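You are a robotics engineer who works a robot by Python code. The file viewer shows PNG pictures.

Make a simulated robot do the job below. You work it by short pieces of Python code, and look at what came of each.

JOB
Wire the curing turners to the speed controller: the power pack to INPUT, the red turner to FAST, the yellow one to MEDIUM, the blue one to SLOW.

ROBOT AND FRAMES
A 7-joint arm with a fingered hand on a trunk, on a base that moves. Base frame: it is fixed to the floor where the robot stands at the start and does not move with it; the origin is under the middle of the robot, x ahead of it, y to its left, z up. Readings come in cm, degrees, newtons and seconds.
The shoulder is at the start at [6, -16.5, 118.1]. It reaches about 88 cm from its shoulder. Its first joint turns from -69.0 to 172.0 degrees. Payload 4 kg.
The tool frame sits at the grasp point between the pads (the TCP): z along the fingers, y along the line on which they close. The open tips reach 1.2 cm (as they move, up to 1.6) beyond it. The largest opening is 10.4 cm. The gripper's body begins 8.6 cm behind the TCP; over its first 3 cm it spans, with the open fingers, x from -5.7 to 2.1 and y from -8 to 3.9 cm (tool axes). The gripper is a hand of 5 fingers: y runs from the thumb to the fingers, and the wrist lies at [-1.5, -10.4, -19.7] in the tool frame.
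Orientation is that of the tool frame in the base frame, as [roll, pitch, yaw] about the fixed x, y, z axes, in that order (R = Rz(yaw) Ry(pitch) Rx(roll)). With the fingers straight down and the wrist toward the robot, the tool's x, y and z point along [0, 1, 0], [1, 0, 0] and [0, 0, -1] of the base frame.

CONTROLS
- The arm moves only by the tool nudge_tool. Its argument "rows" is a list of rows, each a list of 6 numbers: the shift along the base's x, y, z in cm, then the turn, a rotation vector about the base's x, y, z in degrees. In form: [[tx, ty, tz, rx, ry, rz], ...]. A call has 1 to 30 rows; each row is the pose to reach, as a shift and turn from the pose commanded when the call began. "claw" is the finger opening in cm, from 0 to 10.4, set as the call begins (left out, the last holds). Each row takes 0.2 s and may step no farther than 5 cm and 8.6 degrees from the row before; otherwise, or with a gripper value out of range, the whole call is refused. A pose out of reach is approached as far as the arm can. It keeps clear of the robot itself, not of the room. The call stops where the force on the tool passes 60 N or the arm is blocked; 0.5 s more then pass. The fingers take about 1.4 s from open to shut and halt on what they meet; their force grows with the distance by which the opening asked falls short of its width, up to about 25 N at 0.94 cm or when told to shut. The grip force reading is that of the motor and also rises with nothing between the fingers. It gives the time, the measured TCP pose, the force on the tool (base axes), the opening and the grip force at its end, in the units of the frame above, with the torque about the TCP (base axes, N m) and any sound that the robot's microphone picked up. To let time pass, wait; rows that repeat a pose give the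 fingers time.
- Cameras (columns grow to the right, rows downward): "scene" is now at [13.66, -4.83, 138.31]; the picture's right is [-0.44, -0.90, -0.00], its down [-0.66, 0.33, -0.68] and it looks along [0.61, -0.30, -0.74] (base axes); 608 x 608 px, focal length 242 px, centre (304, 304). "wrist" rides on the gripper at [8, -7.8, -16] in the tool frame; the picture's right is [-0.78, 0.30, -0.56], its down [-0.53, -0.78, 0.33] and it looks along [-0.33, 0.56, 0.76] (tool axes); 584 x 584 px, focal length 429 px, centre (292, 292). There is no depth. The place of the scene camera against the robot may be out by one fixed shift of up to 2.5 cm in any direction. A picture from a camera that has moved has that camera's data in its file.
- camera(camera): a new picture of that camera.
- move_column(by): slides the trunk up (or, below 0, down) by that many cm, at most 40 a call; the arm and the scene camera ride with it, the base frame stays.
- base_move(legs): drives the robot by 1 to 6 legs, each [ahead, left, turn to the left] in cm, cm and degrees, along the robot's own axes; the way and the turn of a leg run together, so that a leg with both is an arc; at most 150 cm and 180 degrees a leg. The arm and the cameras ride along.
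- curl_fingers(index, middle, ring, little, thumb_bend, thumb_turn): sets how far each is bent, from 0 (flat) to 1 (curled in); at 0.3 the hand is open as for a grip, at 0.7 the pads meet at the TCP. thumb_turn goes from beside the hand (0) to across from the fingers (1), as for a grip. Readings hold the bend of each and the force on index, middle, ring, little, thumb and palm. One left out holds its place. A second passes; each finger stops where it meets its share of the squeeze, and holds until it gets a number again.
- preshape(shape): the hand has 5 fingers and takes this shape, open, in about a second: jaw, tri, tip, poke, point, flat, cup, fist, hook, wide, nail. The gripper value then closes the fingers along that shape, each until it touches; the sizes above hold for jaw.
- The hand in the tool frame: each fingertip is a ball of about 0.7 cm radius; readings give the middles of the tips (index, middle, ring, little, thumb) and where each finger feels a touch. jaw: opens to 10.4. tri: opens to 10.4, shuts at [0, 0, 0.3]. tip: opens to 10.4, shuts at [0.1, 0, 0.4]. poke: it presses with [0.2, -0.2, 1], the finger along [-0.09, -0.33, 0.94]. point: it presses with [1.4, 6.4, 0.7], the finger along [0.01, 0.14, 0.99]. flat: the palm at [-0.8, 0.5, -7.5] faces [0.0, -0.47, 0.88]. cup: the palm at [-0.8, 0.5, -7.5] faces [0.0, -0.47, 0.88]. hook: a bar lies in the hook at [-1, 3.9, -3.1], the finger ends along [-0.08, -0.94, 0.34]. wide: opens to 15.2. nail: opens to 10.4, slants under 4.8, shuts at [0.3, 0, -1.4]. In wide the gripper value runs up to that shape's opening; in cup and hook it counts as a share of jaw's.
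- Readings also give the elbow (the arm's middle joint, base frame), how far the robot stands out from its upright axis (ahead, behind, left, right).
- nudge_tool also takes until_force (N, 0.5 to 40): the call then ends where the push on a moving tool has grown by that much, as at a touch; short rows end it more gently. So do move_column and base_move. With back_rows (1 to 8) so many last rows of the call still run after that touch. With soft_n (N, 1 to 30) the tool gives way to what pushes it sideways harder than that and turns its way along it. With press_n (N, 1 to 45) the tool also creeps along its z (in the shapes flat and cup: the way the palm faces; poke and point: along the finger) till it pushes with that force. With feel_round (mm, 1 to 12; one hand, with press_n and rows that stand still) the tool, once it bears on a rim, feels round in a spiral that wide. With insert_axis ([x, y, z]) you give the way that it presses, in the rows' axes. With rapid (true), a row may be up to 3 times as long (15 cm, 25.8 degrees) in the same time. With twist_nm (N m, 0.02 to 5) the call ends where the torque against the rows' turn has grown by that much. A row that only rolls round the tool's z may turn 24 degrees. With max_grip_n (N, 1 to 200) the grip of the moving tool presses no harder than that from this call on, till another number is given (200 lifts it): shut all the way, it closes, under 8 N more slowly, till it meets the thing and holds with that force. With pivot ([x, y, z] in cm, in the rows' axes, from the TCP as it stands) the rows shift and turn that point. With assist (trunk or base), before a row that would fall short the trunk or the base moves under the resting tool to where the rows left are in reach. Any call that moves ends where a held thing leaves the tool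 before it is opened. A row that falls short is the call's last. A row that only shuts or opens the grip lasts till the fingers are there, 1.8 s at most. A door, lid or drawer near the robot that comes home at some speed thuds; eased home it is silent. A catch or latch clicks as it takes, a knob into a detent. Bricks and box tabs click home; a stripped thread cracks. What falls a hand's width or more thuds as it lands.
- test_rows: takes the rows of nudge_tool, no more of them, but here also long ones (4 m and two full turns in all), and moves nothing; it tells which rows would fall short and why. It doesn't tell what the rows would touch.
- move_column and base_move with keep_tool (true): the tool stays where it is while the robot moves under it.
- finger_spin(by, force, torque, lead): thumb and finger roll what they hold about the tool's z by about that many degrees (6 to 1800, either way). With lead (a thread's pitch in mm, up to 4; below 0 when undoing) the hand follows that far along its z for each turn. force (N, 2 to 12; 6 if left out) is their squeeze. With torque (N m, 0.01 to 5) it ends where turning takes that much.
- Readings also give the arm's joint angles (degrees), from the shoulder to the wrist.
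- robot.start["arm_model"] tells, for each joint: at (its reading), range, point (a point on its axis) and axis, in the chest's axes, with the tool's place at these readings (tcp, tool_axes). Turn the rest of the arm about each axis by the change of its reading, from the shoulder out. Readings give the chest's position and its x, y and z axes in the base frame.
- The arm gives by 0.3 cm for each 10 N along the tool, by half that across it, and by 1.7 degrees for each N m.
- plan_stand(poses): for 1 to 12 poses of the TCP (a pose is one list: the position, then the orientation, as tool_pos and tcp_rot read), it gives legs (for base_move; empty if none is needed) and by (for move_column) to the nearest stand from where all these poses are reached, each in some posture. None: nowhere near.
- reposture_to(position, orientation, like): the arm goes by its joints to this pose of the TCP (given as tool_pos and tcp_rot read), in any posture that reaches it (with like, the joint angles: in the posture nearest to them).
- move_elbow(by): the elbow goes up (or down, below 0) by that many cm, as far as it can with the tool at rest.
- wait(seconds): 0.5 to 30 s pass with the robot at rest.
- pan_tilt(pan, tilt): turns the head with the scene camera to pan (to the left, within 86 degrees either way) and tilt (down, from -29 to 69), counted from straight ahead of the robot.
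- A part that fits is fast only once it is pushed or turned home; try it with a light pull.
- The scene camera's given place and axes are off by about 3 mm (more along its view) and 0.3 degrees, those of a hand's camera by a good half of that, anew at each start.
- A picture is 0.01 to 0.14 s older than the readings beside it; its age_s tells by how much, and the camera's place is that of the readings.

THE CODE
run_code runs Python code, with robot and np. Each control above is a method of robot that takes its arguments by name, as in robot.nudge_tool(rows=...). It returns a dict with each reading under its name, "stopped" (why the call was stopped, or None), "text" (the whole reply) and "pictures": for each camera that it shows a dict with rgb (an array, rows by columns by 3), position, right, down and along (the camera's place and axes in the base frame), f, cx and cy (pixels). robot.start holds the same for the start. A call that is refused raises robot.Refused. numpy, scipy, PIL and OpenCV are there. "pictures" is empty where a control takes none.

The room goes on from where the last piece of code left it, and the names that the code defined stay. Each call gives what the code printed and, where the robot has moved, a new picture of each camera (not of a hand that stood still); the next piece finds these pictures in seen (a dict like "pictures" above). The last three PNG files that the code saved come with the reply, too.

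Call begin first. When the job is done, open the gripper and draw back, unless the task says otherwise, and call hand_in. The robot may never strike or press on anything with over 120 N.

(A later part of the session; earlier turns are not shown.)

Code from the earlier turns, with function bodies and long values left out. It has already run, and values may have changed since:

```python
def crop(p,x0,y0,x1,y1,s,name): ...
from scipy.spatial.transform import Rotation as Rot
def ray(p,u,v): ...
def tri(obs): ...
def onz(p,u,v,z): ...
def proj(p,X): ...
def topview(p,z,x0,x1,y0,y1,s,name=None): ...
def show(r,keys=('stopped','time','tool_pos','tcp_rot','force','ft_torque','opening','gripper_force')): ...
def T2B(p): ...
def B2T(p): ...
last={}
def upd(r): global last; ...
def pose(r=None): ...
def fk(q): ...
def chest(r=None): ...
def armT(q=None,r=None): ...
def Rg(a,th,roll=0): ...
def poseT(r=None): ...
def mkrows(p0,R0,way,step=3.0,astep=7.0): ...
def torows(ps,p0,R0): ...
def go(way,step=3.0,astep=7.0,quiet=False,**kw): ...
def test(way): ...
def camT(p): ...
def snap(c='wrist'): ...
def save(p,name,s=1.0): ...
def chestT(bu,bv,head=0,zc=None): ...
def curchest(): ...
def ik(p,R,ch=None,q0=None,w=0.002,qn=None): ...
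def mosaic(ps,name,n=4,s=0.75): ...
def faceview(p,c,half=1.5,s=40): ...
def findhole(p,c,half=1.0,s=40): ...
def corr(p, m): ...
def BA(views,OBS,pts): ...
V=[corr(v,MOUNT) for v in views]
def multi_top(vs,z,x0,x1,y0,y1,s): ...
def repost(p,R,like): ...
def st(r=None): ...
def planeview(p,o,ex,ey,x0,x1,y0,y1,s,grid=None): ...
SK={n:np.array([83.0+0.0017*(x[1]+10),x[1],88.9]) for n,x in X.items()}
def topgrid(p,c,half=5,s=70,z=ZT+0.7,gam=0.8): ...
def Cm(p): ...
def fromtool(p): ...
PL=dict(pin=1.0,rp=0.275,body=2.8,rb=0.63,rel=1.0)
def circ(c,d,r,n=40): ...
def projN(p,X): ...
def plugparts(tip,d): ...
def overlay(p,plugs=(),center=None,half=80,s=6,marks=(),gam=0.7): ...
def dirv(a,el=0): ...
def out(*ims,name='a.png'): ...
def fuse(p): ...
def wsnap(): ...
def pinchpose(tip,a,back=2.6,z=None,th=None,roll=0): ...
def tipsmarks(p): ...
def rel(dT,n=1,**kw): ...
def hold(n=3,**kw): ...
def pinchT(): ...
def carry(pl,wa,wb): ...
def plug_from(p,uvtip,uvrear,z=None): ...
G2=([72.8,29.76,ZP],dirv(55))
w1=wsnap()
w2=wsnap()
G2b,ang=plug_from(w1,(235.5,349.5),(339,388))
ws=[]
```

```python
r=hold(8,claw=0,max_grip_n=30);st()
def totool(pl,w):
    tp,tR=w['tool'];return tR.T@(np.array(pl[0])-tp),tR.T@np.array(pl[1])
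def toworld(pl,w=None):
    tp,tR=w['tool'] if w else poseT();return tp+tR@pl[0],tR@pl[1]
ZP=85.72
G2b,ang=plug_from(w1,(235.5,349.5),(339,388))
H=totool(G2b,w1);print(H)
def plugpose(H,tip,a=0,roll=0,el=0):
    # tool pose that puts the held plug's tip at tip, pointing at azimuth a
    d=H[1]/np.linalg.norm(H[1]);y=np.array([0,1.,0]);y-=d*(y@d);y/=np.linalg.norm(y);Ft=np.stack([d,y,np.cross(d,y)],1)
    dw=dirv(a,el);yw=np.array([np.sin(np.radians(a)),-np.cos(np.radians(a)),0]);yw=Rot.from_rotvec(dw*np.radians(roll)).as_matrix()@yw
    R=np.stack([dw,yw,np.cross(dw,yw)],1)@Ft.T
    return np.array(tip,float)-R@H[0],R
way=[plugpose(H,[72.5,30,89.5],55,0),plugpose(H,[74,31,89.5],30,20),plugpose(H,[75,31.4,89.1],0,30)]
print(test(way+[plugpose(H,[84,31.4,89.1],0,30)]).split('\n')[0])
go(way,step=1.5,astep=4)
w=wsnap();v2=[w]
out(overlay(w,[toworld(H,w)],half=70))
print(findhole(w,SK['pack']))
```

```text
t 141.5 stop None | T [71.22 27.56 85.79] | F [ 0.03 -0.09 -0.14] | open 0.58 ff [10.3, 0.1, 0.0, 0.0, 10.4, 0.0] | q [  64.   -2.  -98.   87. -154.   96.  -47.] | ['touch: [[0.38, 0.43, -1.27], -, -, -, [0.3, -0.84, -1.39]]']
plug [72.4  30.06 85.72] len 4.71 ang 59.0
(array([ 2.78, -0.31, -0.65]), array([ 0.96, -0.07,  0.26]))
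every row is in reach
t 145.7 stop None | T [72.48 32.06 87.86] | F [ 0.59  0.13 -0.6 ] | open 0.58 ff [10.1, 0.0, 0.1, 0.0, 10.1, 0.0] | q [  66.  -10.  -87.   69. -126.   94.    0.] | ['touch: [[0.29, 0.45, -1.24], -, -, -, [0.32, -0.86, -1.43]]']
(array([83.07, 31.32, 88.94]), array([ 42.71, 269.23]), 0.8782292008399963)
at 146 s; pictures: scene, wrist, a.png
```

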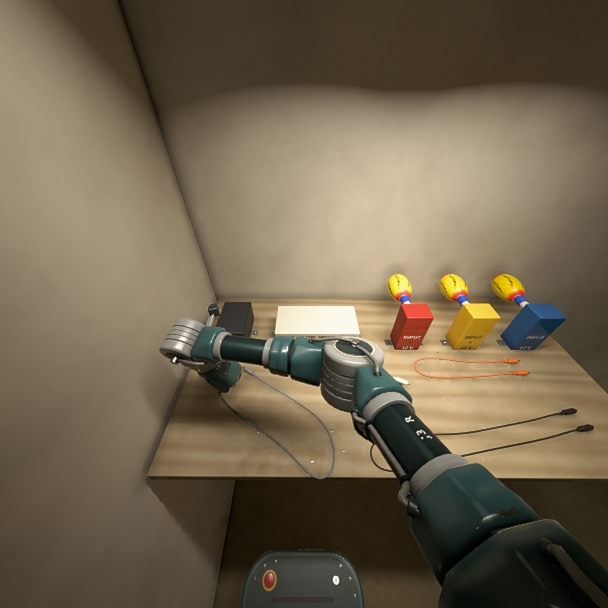

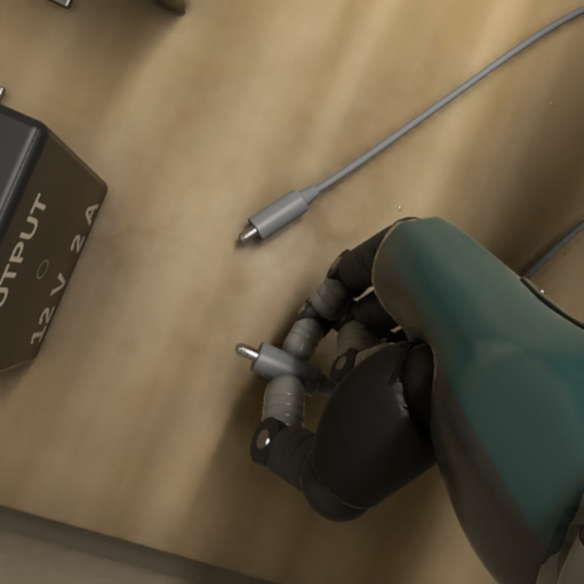

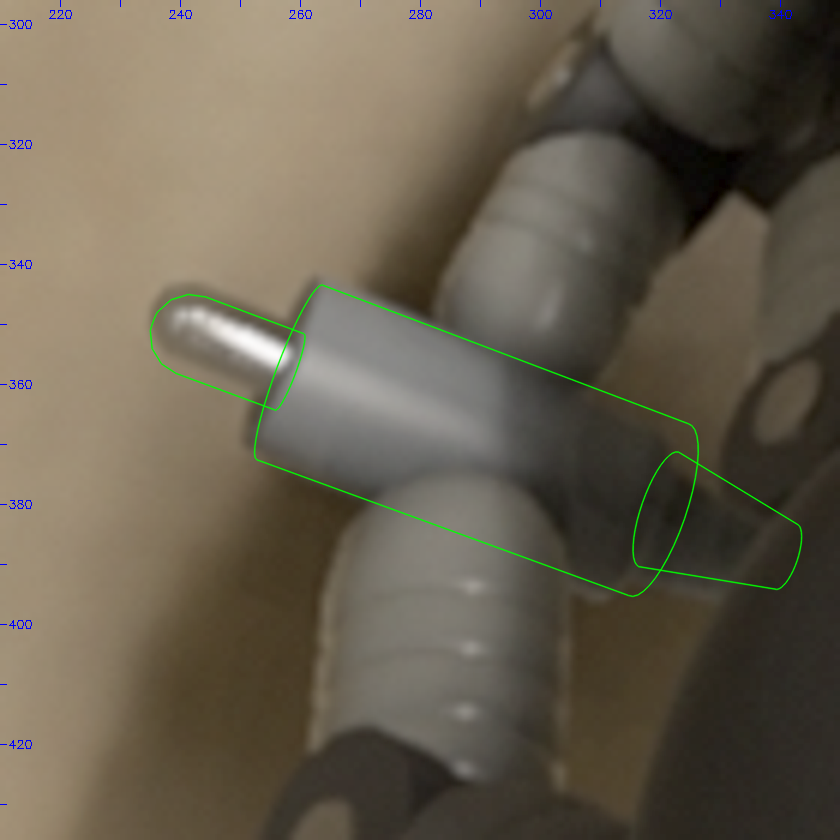

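```python
def faceg(p,c,s=60):
    im=planeview(p,[c[0],c[1],88.9],[0,-1,0],[0,0,-1],-2.5,2.5,-1.5,5.5,s,0.5)
    return (255*(im/255.)**0.6).astype('uint8')
out(faceg(V[7],SK['fast']),faceg(V[10],SK['red']),faceg(V[11],SK['yel']),faceg(V[5],SK['pack']),faceg(w1,SK['pack']),faceg(w,SK['pack']))
```

```text
at 146 s; pictures: a.png
```

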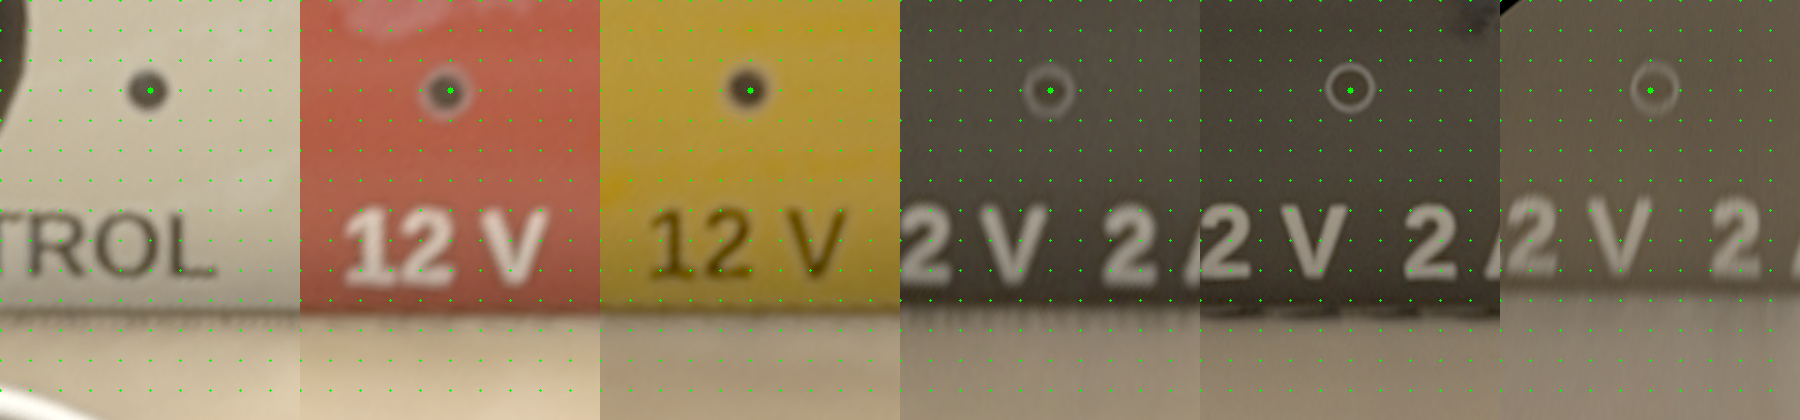

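```python
PL.update(pin=0.95,body=2.72)
def tipnow(H,pr=True):
    w=wsnap();t,d=toworld(H,w)
    if pr: print('tip',t,'az',round(np.degrees(np.arctan2(d[1],d[0])),1),'el',round(np.degrees(np.arcsin(d[2])),1))
    return t,d,w
def settle(H,tip,n=3,tol=0.05):
    for i in range(n):
        t,d,w=tipnow(H,False);e=np.array(tip)-t
        if np.abs(e[1:]).max()<tol: break
        rel(e,1);hold(2)
    return tipnow(H)
tg=np.array([83.07,31.36,89.05])
go(plugpose(H,tg-[4,0,0],0,30),step=1.5);t,d,w=tipnow(H);v2.append(w);print(findhole(w,SK['pack']))
go(plugpose(H,tg-[1,0,0],0,30),step=1.0)
t,d,w=settle(H,tg-[1,0,0])
out(overlay(w,[(t,d)],half=70,marks=[circ(tg,np.array([1.,0,0]),0.31)]))
```

```text
t 146.9 stop None | T [76.51 32.16 87.65] | F [ 0.18 -0.37 -0.1 ] | open 0.57 ff [10.5, 0.1, 0.0, 0.0, 10.3, 0.1] | q [  68.  -12.  -86.   59. -125.   91.   -6.] | ['touch: [[0.46, 0.53, -1.3], -, -, -, [0.41, -0.82, -1.32]]']
tip [79.09 31.67 88.98] az -0.1 el 0.1
(array([83.07, 31.4 , 88.96]), array([143.25, 307.75]), 0.32405880093574524)
t 148.3 stop None | T [79.6  31.95 88.04] | F [-0.51 -0.01 -1.  ] | open 0.57 ff [10.7, 0.0, 0.1, 0.0, 10.4, 0.0] | q [  70.  -15.  -86.   49. -124.   88.  -12.] | ['touch: [[0.33, 0.43, -1.33], -, -, -, [0.3, -0.78, -1.42]]']
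tip [82.05 31.42 88.98] az -0.0 el 0.0
at 151 s; pictures: scene, wrist, a.png
```

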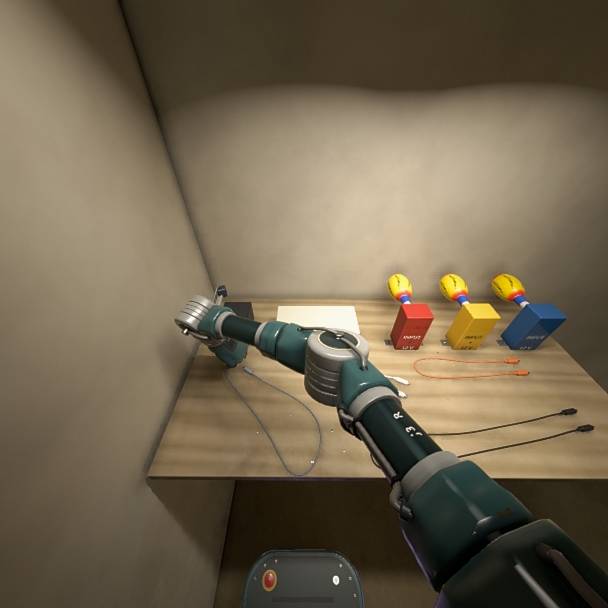

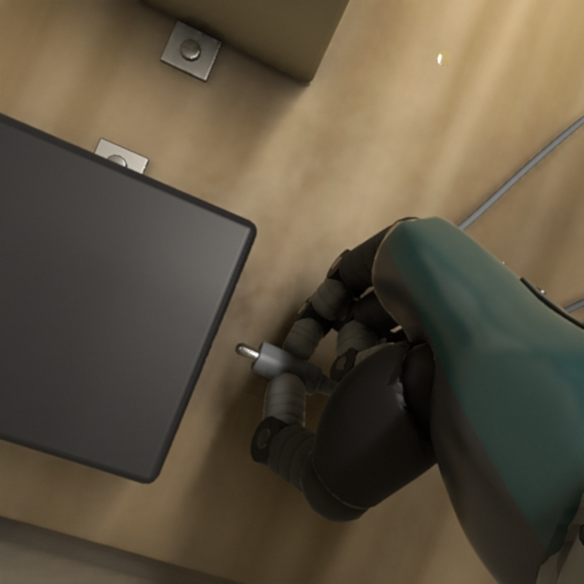

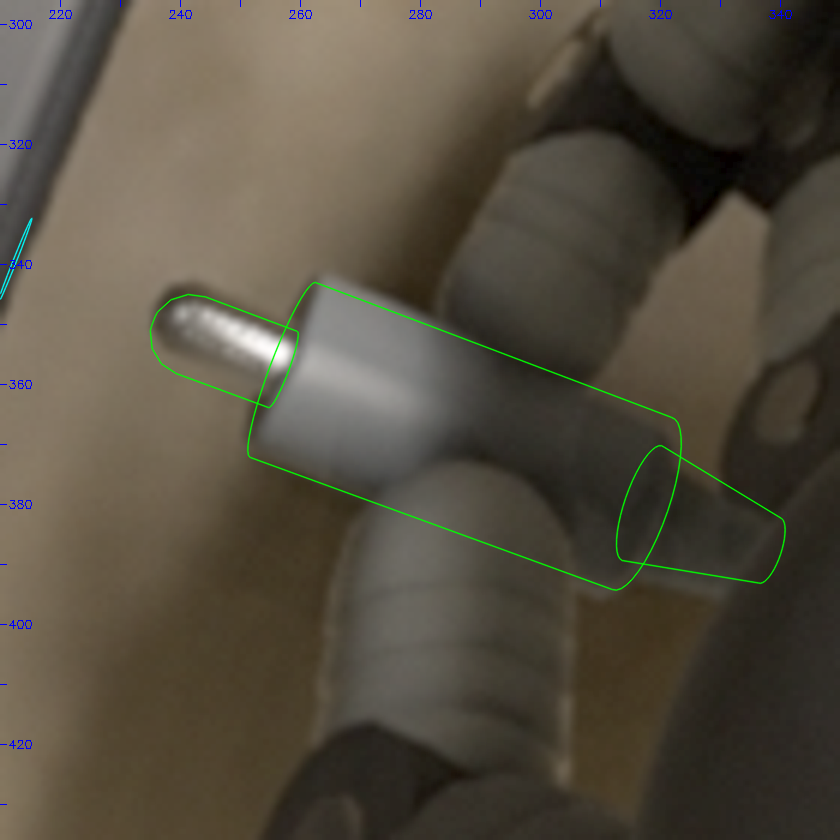

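```python
r=rel([2.0,0,0],20,until_force=3);st()
r=upd(robot.wait(seconds=0.5));st()
t,d,w=tipnow(H)
out(overlay(w,[(t,d)],half=70,marks=[circ(tg,np.array([1.,0,0]),0.31)]))
```

```text
t 155.1 stop stopped in row 17: the force on the tool changed by as much as was asked; the commanded pose now lies on the row's line, as far along as the tool got | T [80.76 31.74 87.75] | F [-1.64 -0.46 -0.1 ] | open 0.53 ff [19.1, 0.0, 0.0, 0.1, 18.5, 0.0] | q [  70.  -17.  -86.   45. -123.   87.  -15.] | ['touch: [[0.33, 0.36, -1.24], -, -, -, [0.27, -0.82, -1.44]]', "stopped in row 17: the force on the tool changed by as much as was asked; the commanded pose now lies on the row's line, as far along as the tool got"]
t 155.6 stop None | T [80.7  31.6  87.71] | F [-1.86 -0.31 -0.2 ] | open 0.54 ff [12.2, 0.0, 0.0, 0.1, 11.6, 0.0] | q [  70.  -17.  -86.   45. -123.   87.  -15.] | ['touch: [[0.41, 0.43, -1.31], -, -, -, [0.42, -0.82, -1.35]]']
tip [83.32 31.24 88.99] az -0.1 el -0.0
at 156 s; pictures: scene, wrist, a.png
```

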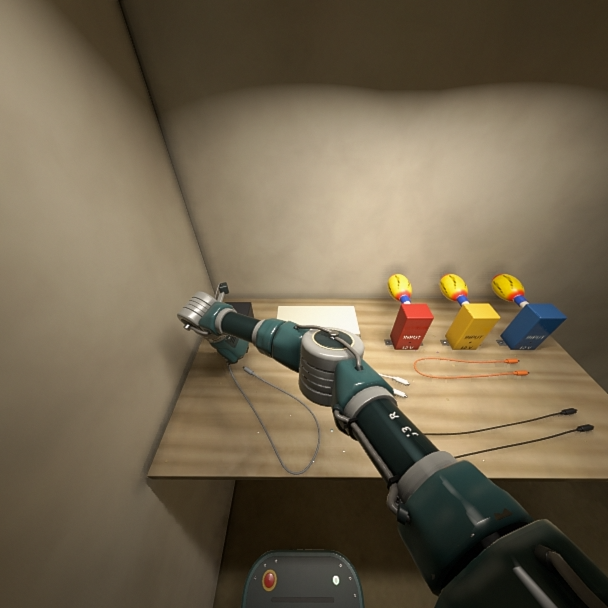

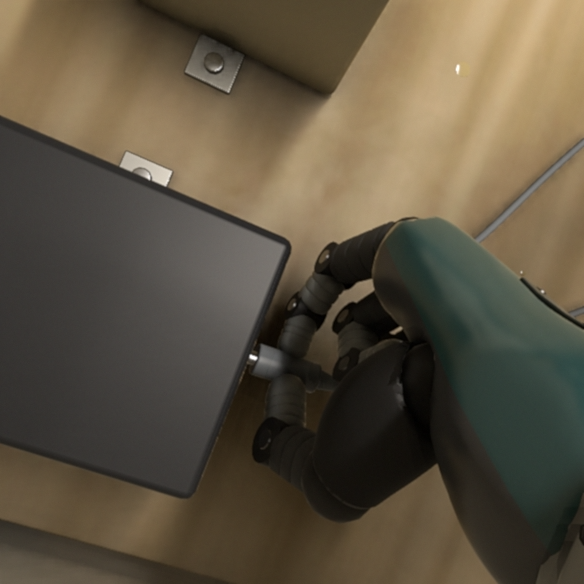

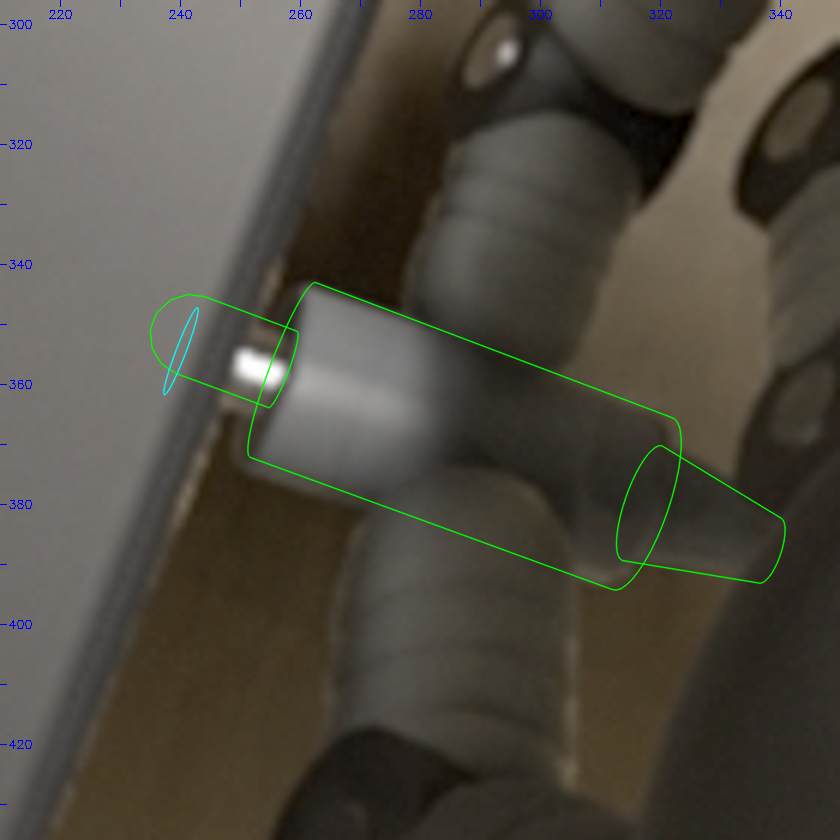

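```python
r=rel([0,0.1,0],1)
r=rel([1.0,0,0],10,until_force=6);st()
r=upd(robot.wait(seconds=0.5));st()
t,d,w=tipnow(H)
out(overlay(w,[(t,d)],half=70,marks=[circ(tg,np.array([1.,0,0]),0.31)]))
```

```text
t 158.1 stop stopped in row 7: the force on the tool changed by as much as was asked; the commanded pose now lies on the row's line, as far along as the tool got | T [81.08 31.86 87.63] | F [-2.57  0.06 -0.6 ] | open 0.49 ff [22.7, 0.0, 0.1, 0.0, 22.1, 0.1] | q [  70.  -17.  -86.   43. -123.   86.  -16.] | ['touch: [[0.3, 0.41, -1.31], -, -, -, [0.32, -0.81, -1.39]]', "stopped in row 7: the force on the tool changed by as much as was asked; the commanded pose now lies on the row's line, as far along as the tool got"]
t 158.7 stop None | T [81.08 31.87 87.65] | F [-2.8  -0.11 -0.22] | open 0.49 ff [22.9, 0.0, 0.0, 0.0, 22.1, 0.0] | q [  70.  -17.  -86.   43. -123.   86.  -16.] | ['touch: [[0.37, 0.41, -1.3], -, -, -, [0.34, -0.8, -1.39]]']
tip [83.6  31.42 88.95] az -0.0 el 0.0
at 159 s; pictures: scene, wrist, a.png
```

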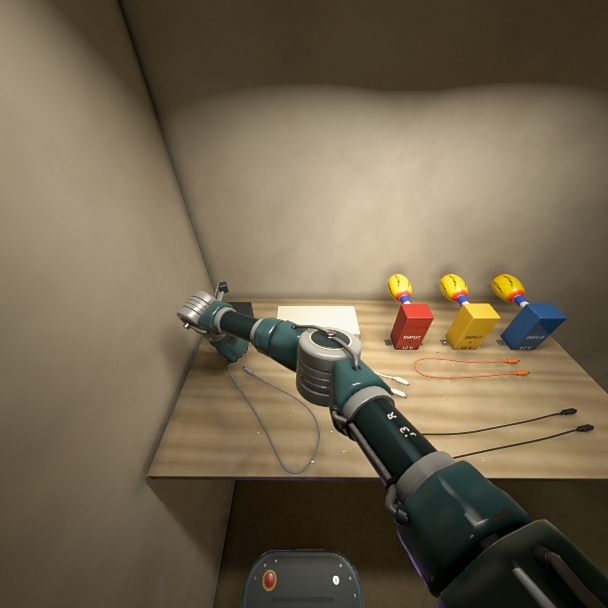

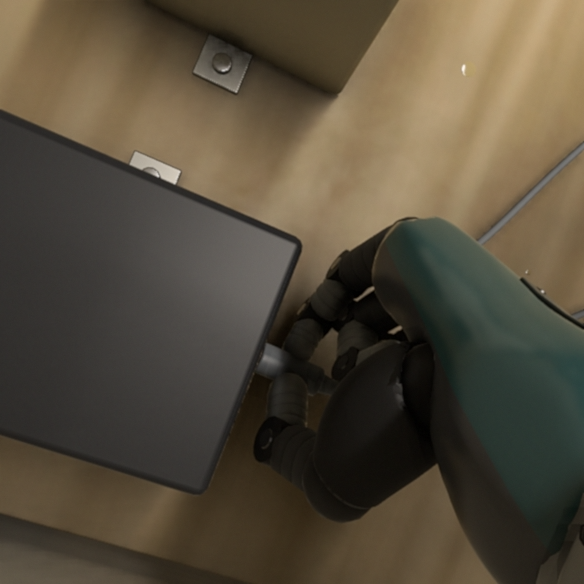

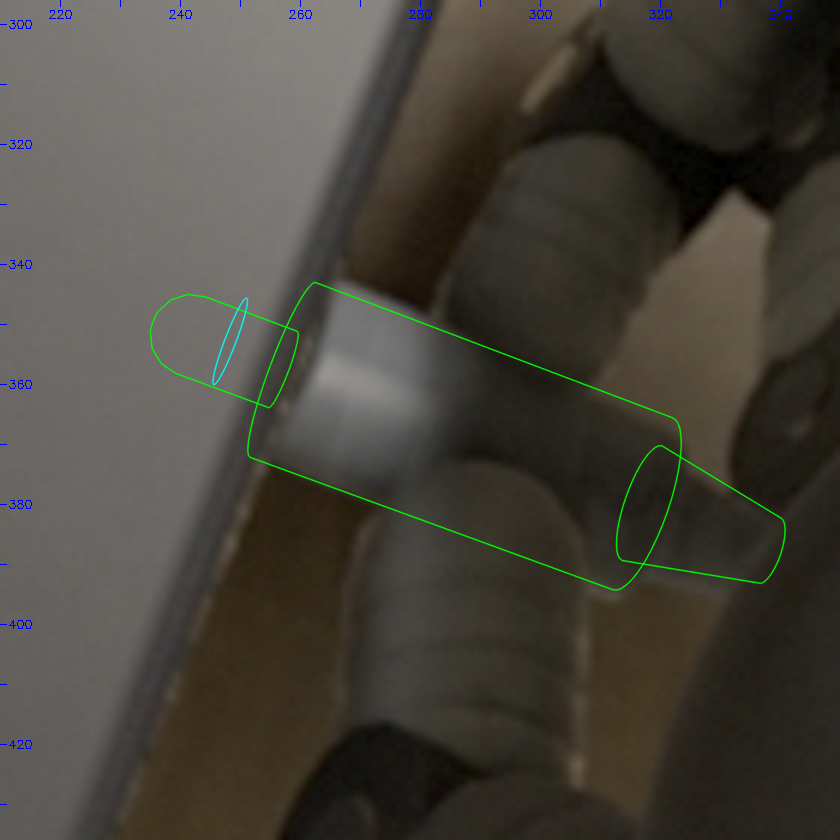

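```python
r=rel([0.9,0,0],9,until_force=10);st()
r=upd(robot.wait(seconds=0.5));st()
t,d,w=tipnow(H)
out(overlay(w,[(t,d)],half=70,marks=[circ(tg,np.array([1.,0,0]),0.31)]))
```

```text
t 161.1 stop stopped in row 9: the force on the tool changed by as much as was asked; the commanded pose now lies on the row's line, as far along as the tool got | T [81.39 31.91 87.6 ] | F [-3.57 -0.06  1.3 ] | open 0.48 ff [23.4, 0.0, 0.0, 0.0, 23.1, 0.0] | q [  70.  -18.  -86.   42. -123.   86.  -16.] | ['touch: [[0.34, 0.38, -1.3], -, -, -, [0.25, -0.87, -1.4]]', "stopped in row 9: the force on the tool changed by as much as was asked; the commanded pose now lies on the row's line, as far along as the tool got"]
t 161.6 stop None | T [81.37 31.89 87.65] | F [-2.69  0.52  0.02] | open 0.51 ff [23.2, 0.0, 0.0, 0.0, 23.2, 0.0] | q [  70.  -18.  -86.   42. -123.   86.  -16.] | ['touch: [[0.28, 0.39, -1.31], -, -, -, [0.28, -0.8, -1.29]]']
tip [83.92 31.37 88.92] az 0.0 el 0.1
at 162 s; pictures: scene, wrist, a.png
```

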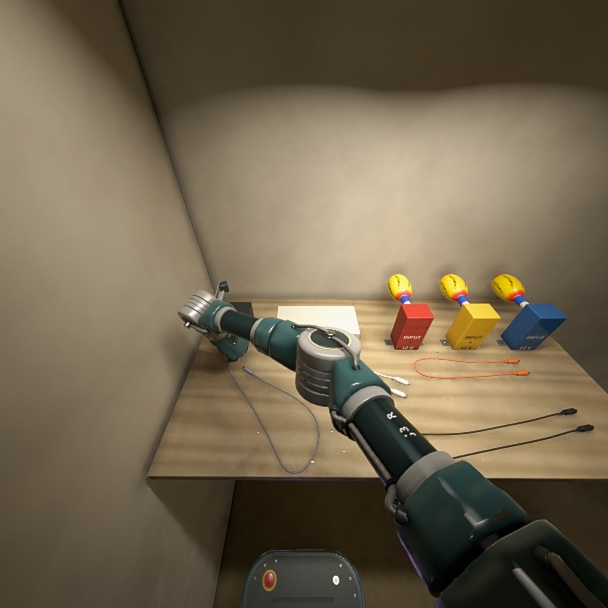

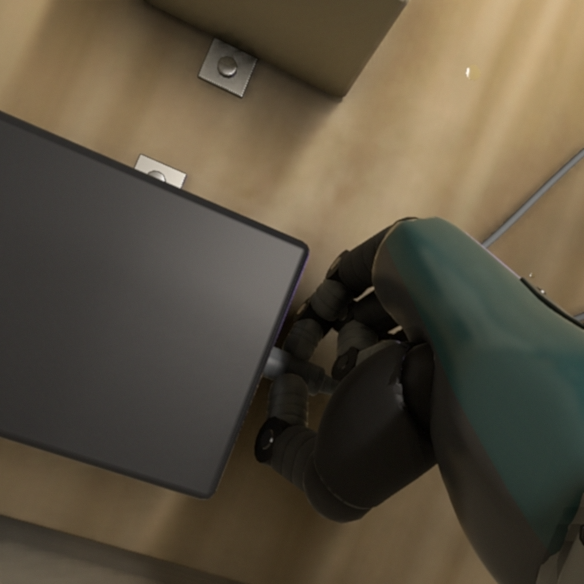

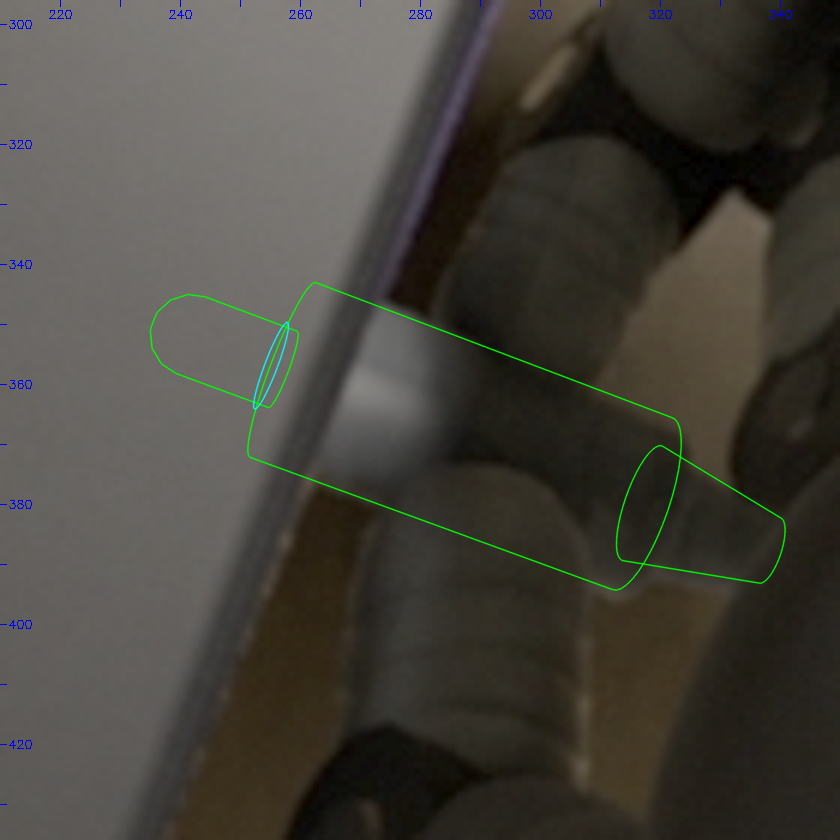

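```python
r=rel([1.0,0,0],10,until_force=15);st()
r=upd(robot.wait(seconds=0.5));st()
t,d,w=tipnow(H)
out(overlay(w,[(t,d)],half=70,marks=[circ(tg,np.array([1.,0,0]),0.31)]))
```

```text
t 164.3 stop stopped in row 10: the force on the tool changed by as much as was asked; the commanded pose now lies on the row's line, as far along as the tool got | T [81.66 31.94 87.76] | F [-7.43 -1.61  0.9 ] | open 0.52 ff [24.3, 0.0, 0.0, 0.0, 23.7, 0.0] | q [  70.  -18.  -86.   40. -123.   85.  -17.] | ['touch: [[0.28, 0.55, -1.24], -, -, -, [0.28, -0.79, -1.36]]', 'heard: snap', "stopped in row 10: the force on the tool changed by as much as was asked; the commanded pose now lies on the row's line, as far along as the tool got"]
t 164.8 stop None | T [81.66 31.91 87.76] | F [-7.25 -1.5   1.45] | open 0.51 ff [24.1, 0.0, 0.0, 0.0, 24.2, 0.0] | q [  70.  -18.  -86.   40. -123.   86.  -17.] | ['touch: [[0.29, 0.4, -1.3], -, -, -, [0.24, -0.85, -1.26]]']
tip [84.25 31.38 89.06] az 0.0 el 0.0
at 165 s; pictures: scene, wrist, a.png
```

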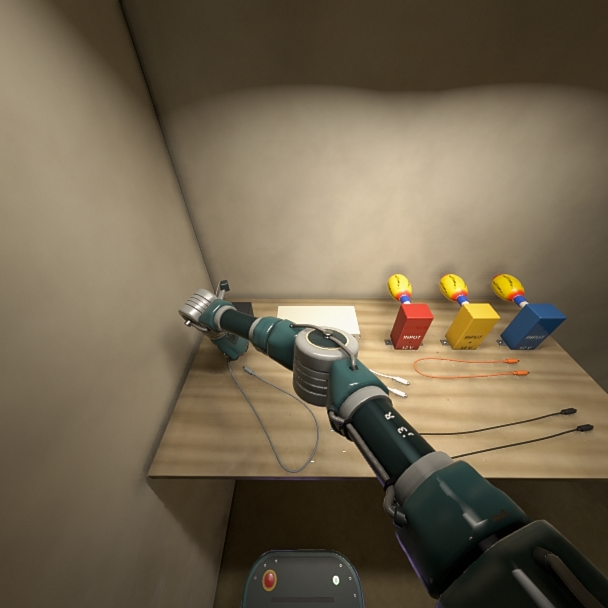

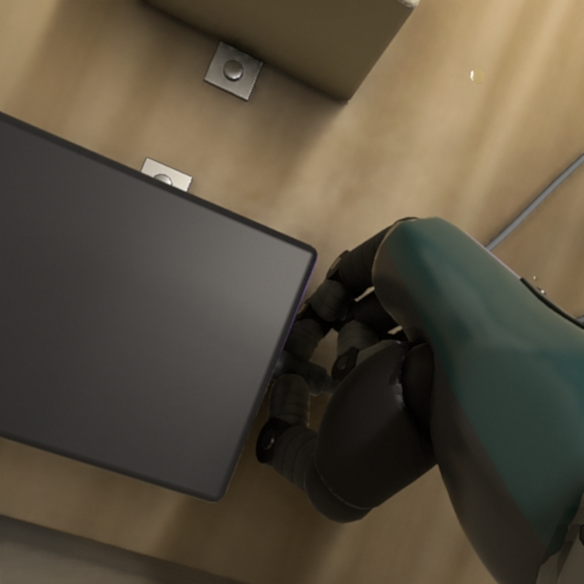

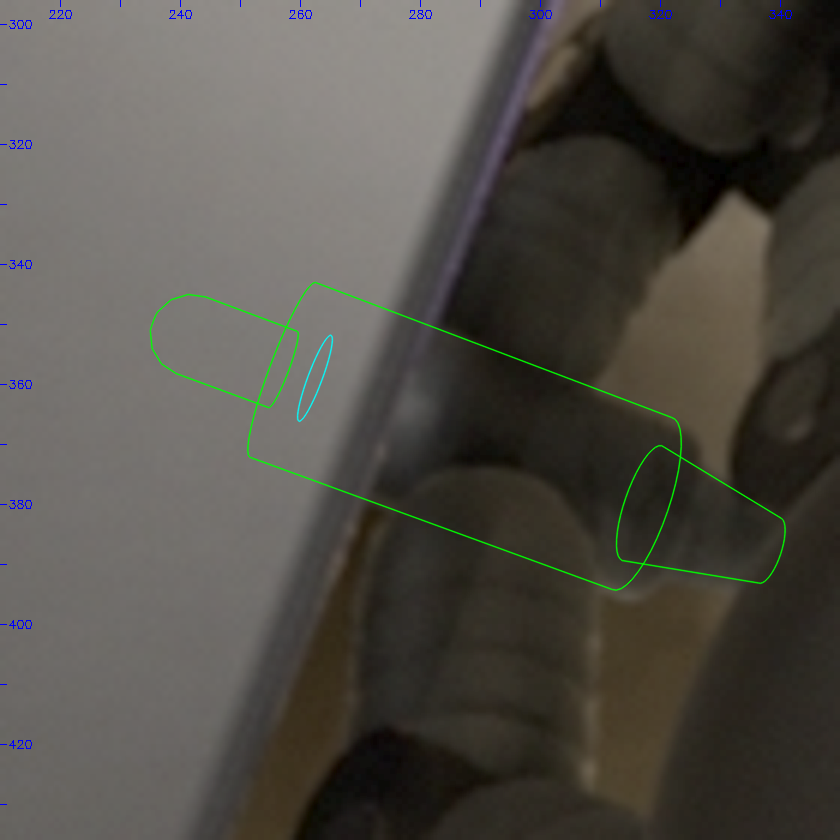

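```python
def release(pull=True):
    for i in range(6):
        F=B2T(last.get('mean force',last['force']))
        if F[0]>(1.0 if pull else -1.0): break
        rel([-0.12,0,0],1);upd(robot.wait(seconds=0.5))
    st();tipnow(H)
    rel([0.12,0,0],1)
    hold(5,claw=2.8);st()
    tp,tR=poseT()
    rel(-tR[:,2]*3.5+np.array([-0.3,0,0]),5,until_force=4);st()
release()
rel([-7,-1,2],4);st()
w=wsnap();v2.append(w)
out(overlay(w,[(tg+[0.97,0,0],np.array([1.,0,0]))],half=70))
```

```text
t 168.8 stop None | T [81.56 31.91 87.72] | F [3.96 0.8  1.68] | open 0.5 ff [22.1, 0.2, 0.0, 0.1, 22.8, 0.0] | q [  70.  -18.  -86.   42. -123.   86.  -16.] | ['touch: [[0.3, 0.38, -1.24], -, -, -, [0.47, -0.81, -1.25]]']
tip [84.08 31.39 89.01] az 0.0 el 0.0
t 171.9 stop None | T [81.43 31.95 87.85] | F [ 0.5  -0.22  0.08] | open 2.8 ff [0.0, 0.0, 0.0, 0.0, 0.0, 0.0] | q [  70.  -18.  -86.   42. -123.   86.  -16.] | []
t 173.9 stop None | T [80.19 30.31 90.74] | F [ 0.11 -0.49  1.  ] | open 2.79 ff [0.0, 0.1, 0.0, 0.1, 0.0, 0.0] | q [  72.  -12.  -85.   55. -122.   91.  -12.] | []
t 175.2 stop None | T [73.13 29.35 92.65] | F [ 0.02 -0.1   0.2 ] | open 2.79 ff [0.1, 0.0, 0.0, 0.0, 0.0, 0.0] | q [  74.   -5.  -88.   77. -117.   97.    3.] | []
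at 175 s; pictures: scene, wrist, a.png
```

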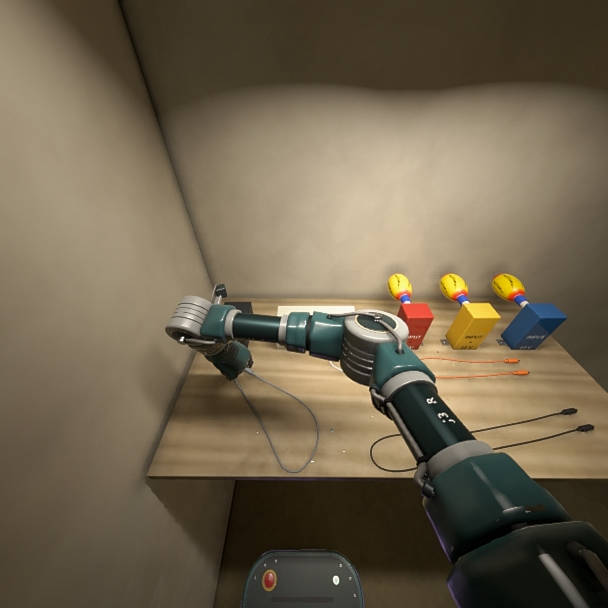

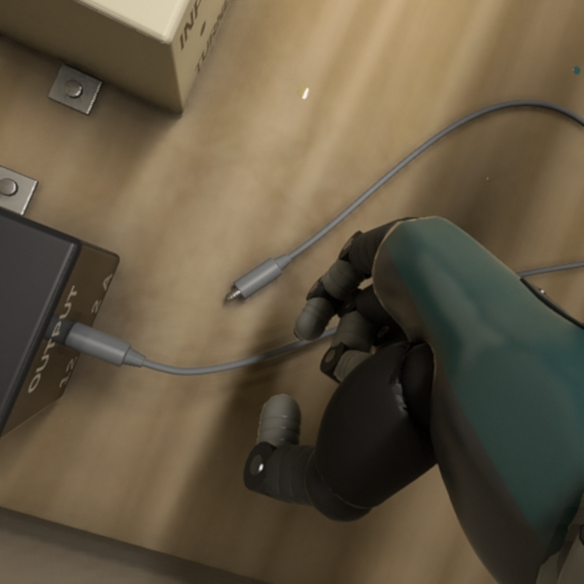

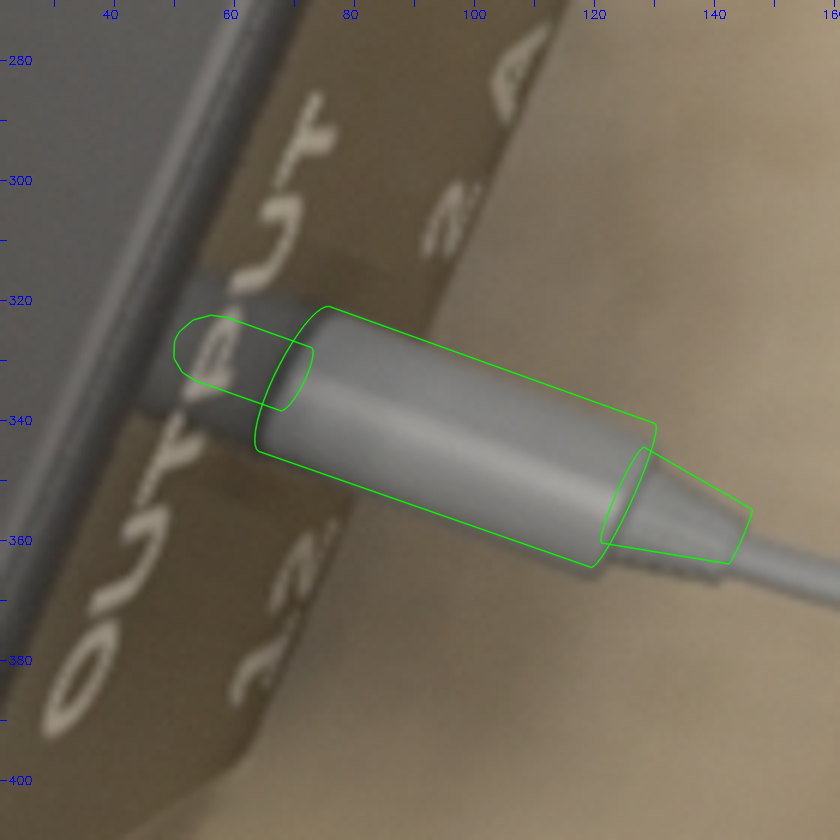

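```python
ZP=85.65
G1,ang=plug_from(w,(225,301),(291,257))
out(overlay(w,[G1],half=70),name='b.png')
go([pinchpose(G1[0],25,z=94,roll=15),pinchpose(G1[0],ang,z=92),pinchpose(G1[0],ang,z=89)],step=1.5,astep=5,claw=2.4)
w=wsnap()
out(overlay(w,[G1],half=70),topgrid(w,G1[0]-[2,2,0],half=6,s=70,z=ZP))
```

```text
plug [76.64 27.2  85.65] len 4.82 ang 55.6
t 178.8 stop None | T [75.12 25.19 87.81] | F [0.05 0.73 0.4 ] | open 2.35 ff [0.0, 0.0, 0.0, 0.0, 0.1, 0.1] | q [  79.   -1. -109.   86. -138.   85.  -41.] | []
at 179 s; pictures: scene, wrist, b.png, a.png
```

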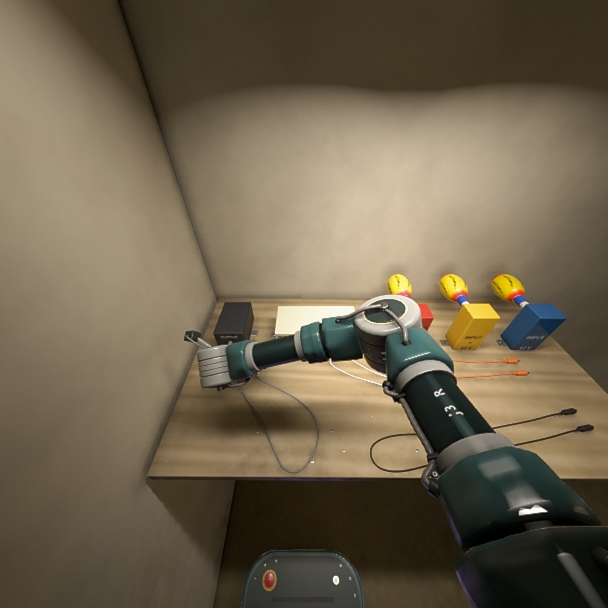

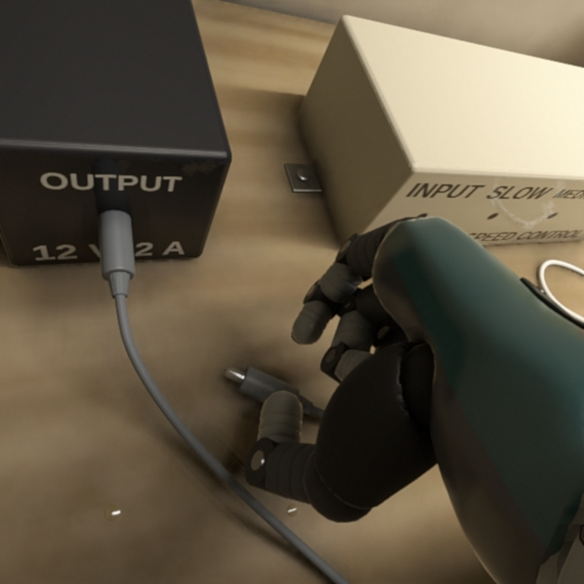

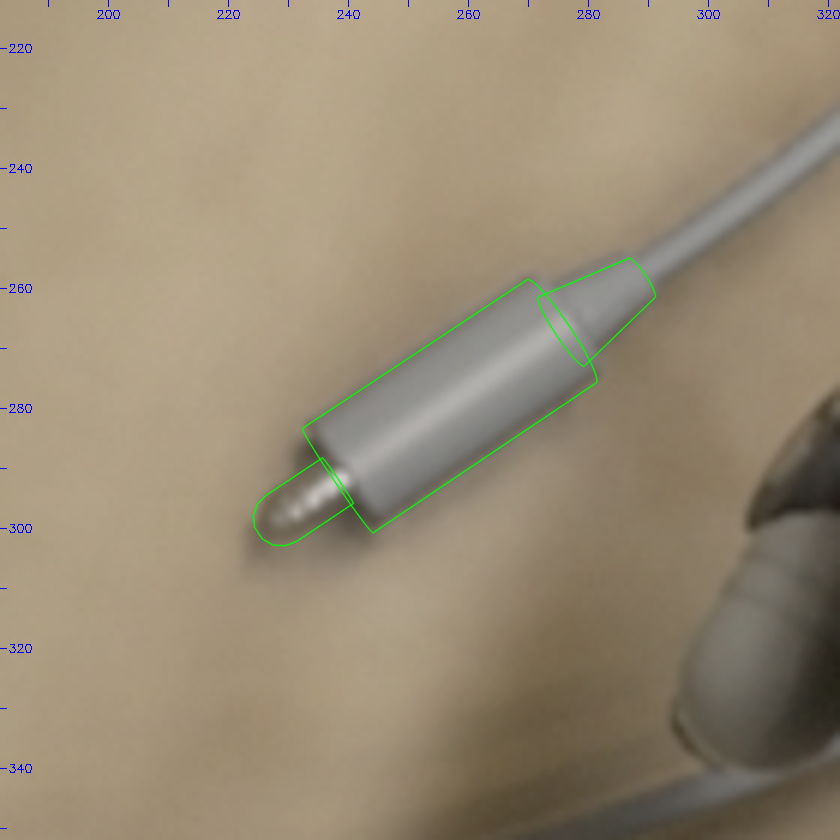

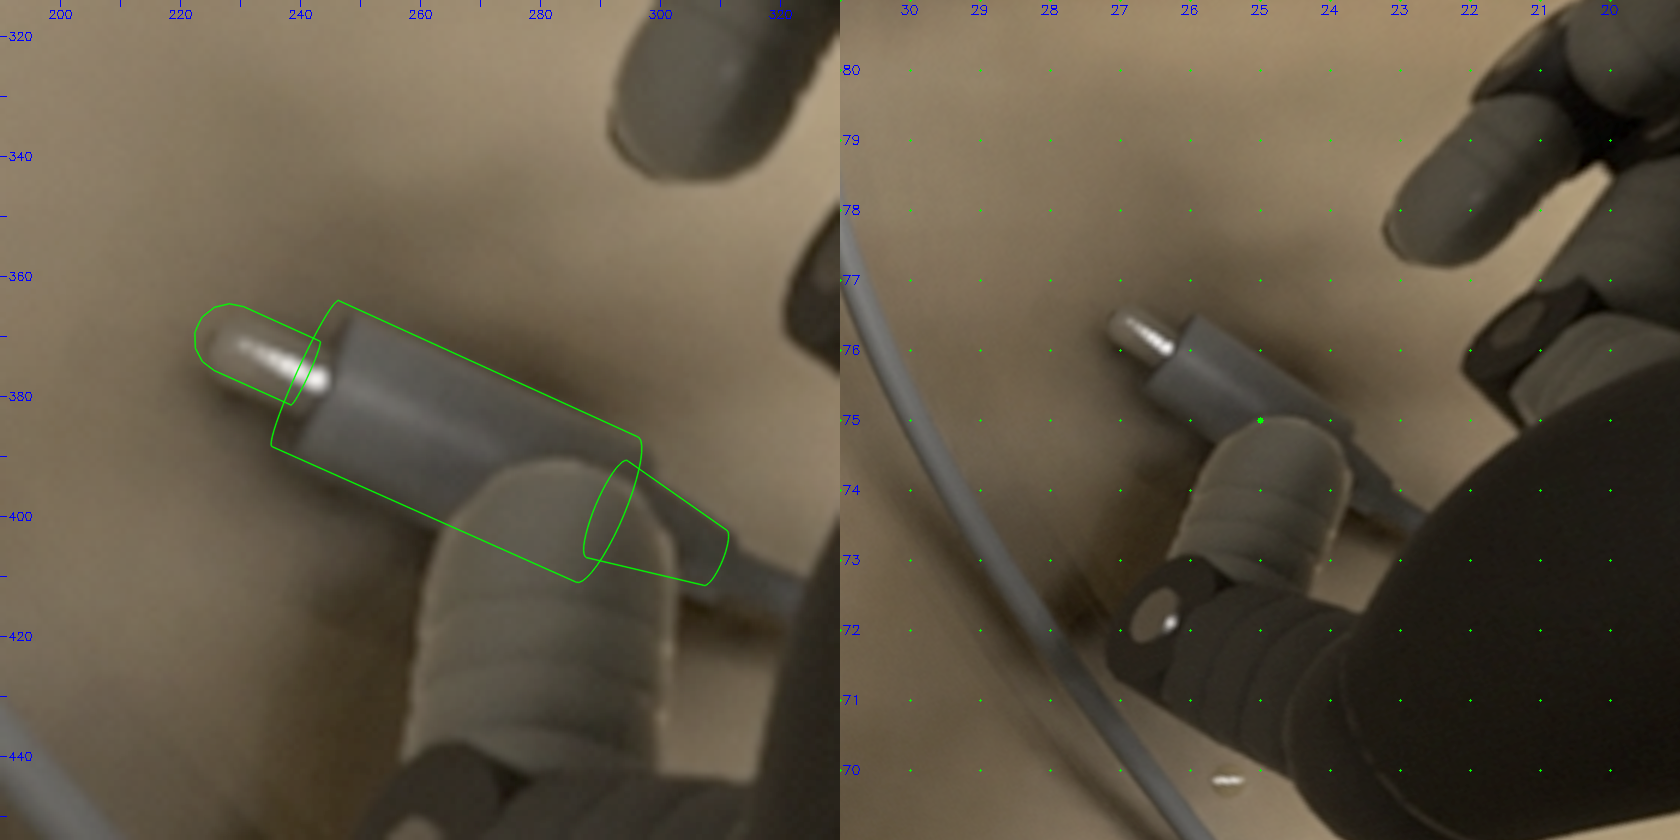

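```python
def down(pl,ang,back=2.6,th=None):
    go(pinchpose(pl[0],ang,back=back,z=86.7,th=th),step=0.5,until_force=3,quiet=True)
    if last['stopped']: st();return False
    rel([0,0,-1.3],13,until_force=3);st();print('pinch',pinchT())
    return pinchT()[2]<86.0
def grab(lift=1.6):
    global w1,w2
    hold(3,press_n=3,insert_axis=[0,0,-1])
    hold(6,claw=0,max_grip_n=5,press_n=3,insert_axis=[0,0,-1]);st()
    w1=wsnap()
    rel([0,0,lift],2);hold(2);st()
    for g in (12,20,30): hold(5,claw=0,max_grip_n=g)
    st();w2=wsnap()
G1,ang=plug_from(w,(224.5,371),(313,408.5))
if down(G1,ang):
    grab()
    out(overlay(w1,[G1],half=70),overlay(w2,[carry(G1,w1,w2)],half=70))
```

```text
plug [76.48 27.15 85.65] len 4.76 ang 56.9
t 183.5 stop stopped in row 12: the force on the tool changed by as much as was asked; the commanded pose now lies on the row's line, as far along as the tool got | T [75.2  24.92 84.38] | F [0.29 0.57 1.7 ] | open 2.37 ff [0.0, 0.1, 0.1, 0.0, 1.8, 0.0] | q [  76.   -1. -111.   84. -142.   82.  -41.] | ['touch: [-, -, -, -, [-0.25, -2.24, -0.64]]', "stopped in row 12: the force on the tool changed by as much as was asked; the commanded pose now lies on the row's line, as far along as the tool got"]
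pinch [75.18 24.79 85.8 ]
t 185.9 stop None | T [75.07 24.82 84.23] | F [-0.52  0.08  2.77] | open 0.78 ff [6.3, 0.0, 0.0, 0.0, 7.0, 0.0] | q [  76.   -1. -112.   84. -142.   82.  -41.] | ['touch: [[0.25, 0.54, -1.3], -, -, -, [0.23, -0.8, -1.27]]']
t 187.8 stop None | T [75.35 24.95 85.69] | F [-0.13  0.24  0.  ] | open 0.67 ff [4.0, 0.1, 0.0, 0.0, 3.8, 0.0] | q [  77.   -0. -110.   86. -141.   83.  -42.] | ['touch: [[0.31, 0.53, -1.4], -, -, -, [0.38, -0.76, -1.28]]']
t 191.1 stop None | T [75.35 24.95 85.7 ] | F [-0.27  0.02 -0.11] | open 0.63 ff [9.8, 0.0, 0.0, 0.1, 9.7, 0.1] | q [  77.   -0. -110.   86. -141.   83.  -42.] | ['touch: [[0.5, 0.47, -1.34], -, -, -, [0.32, -0.87, -1.41]]']
at 191 s; pictures: scene, wrist, a.png
```

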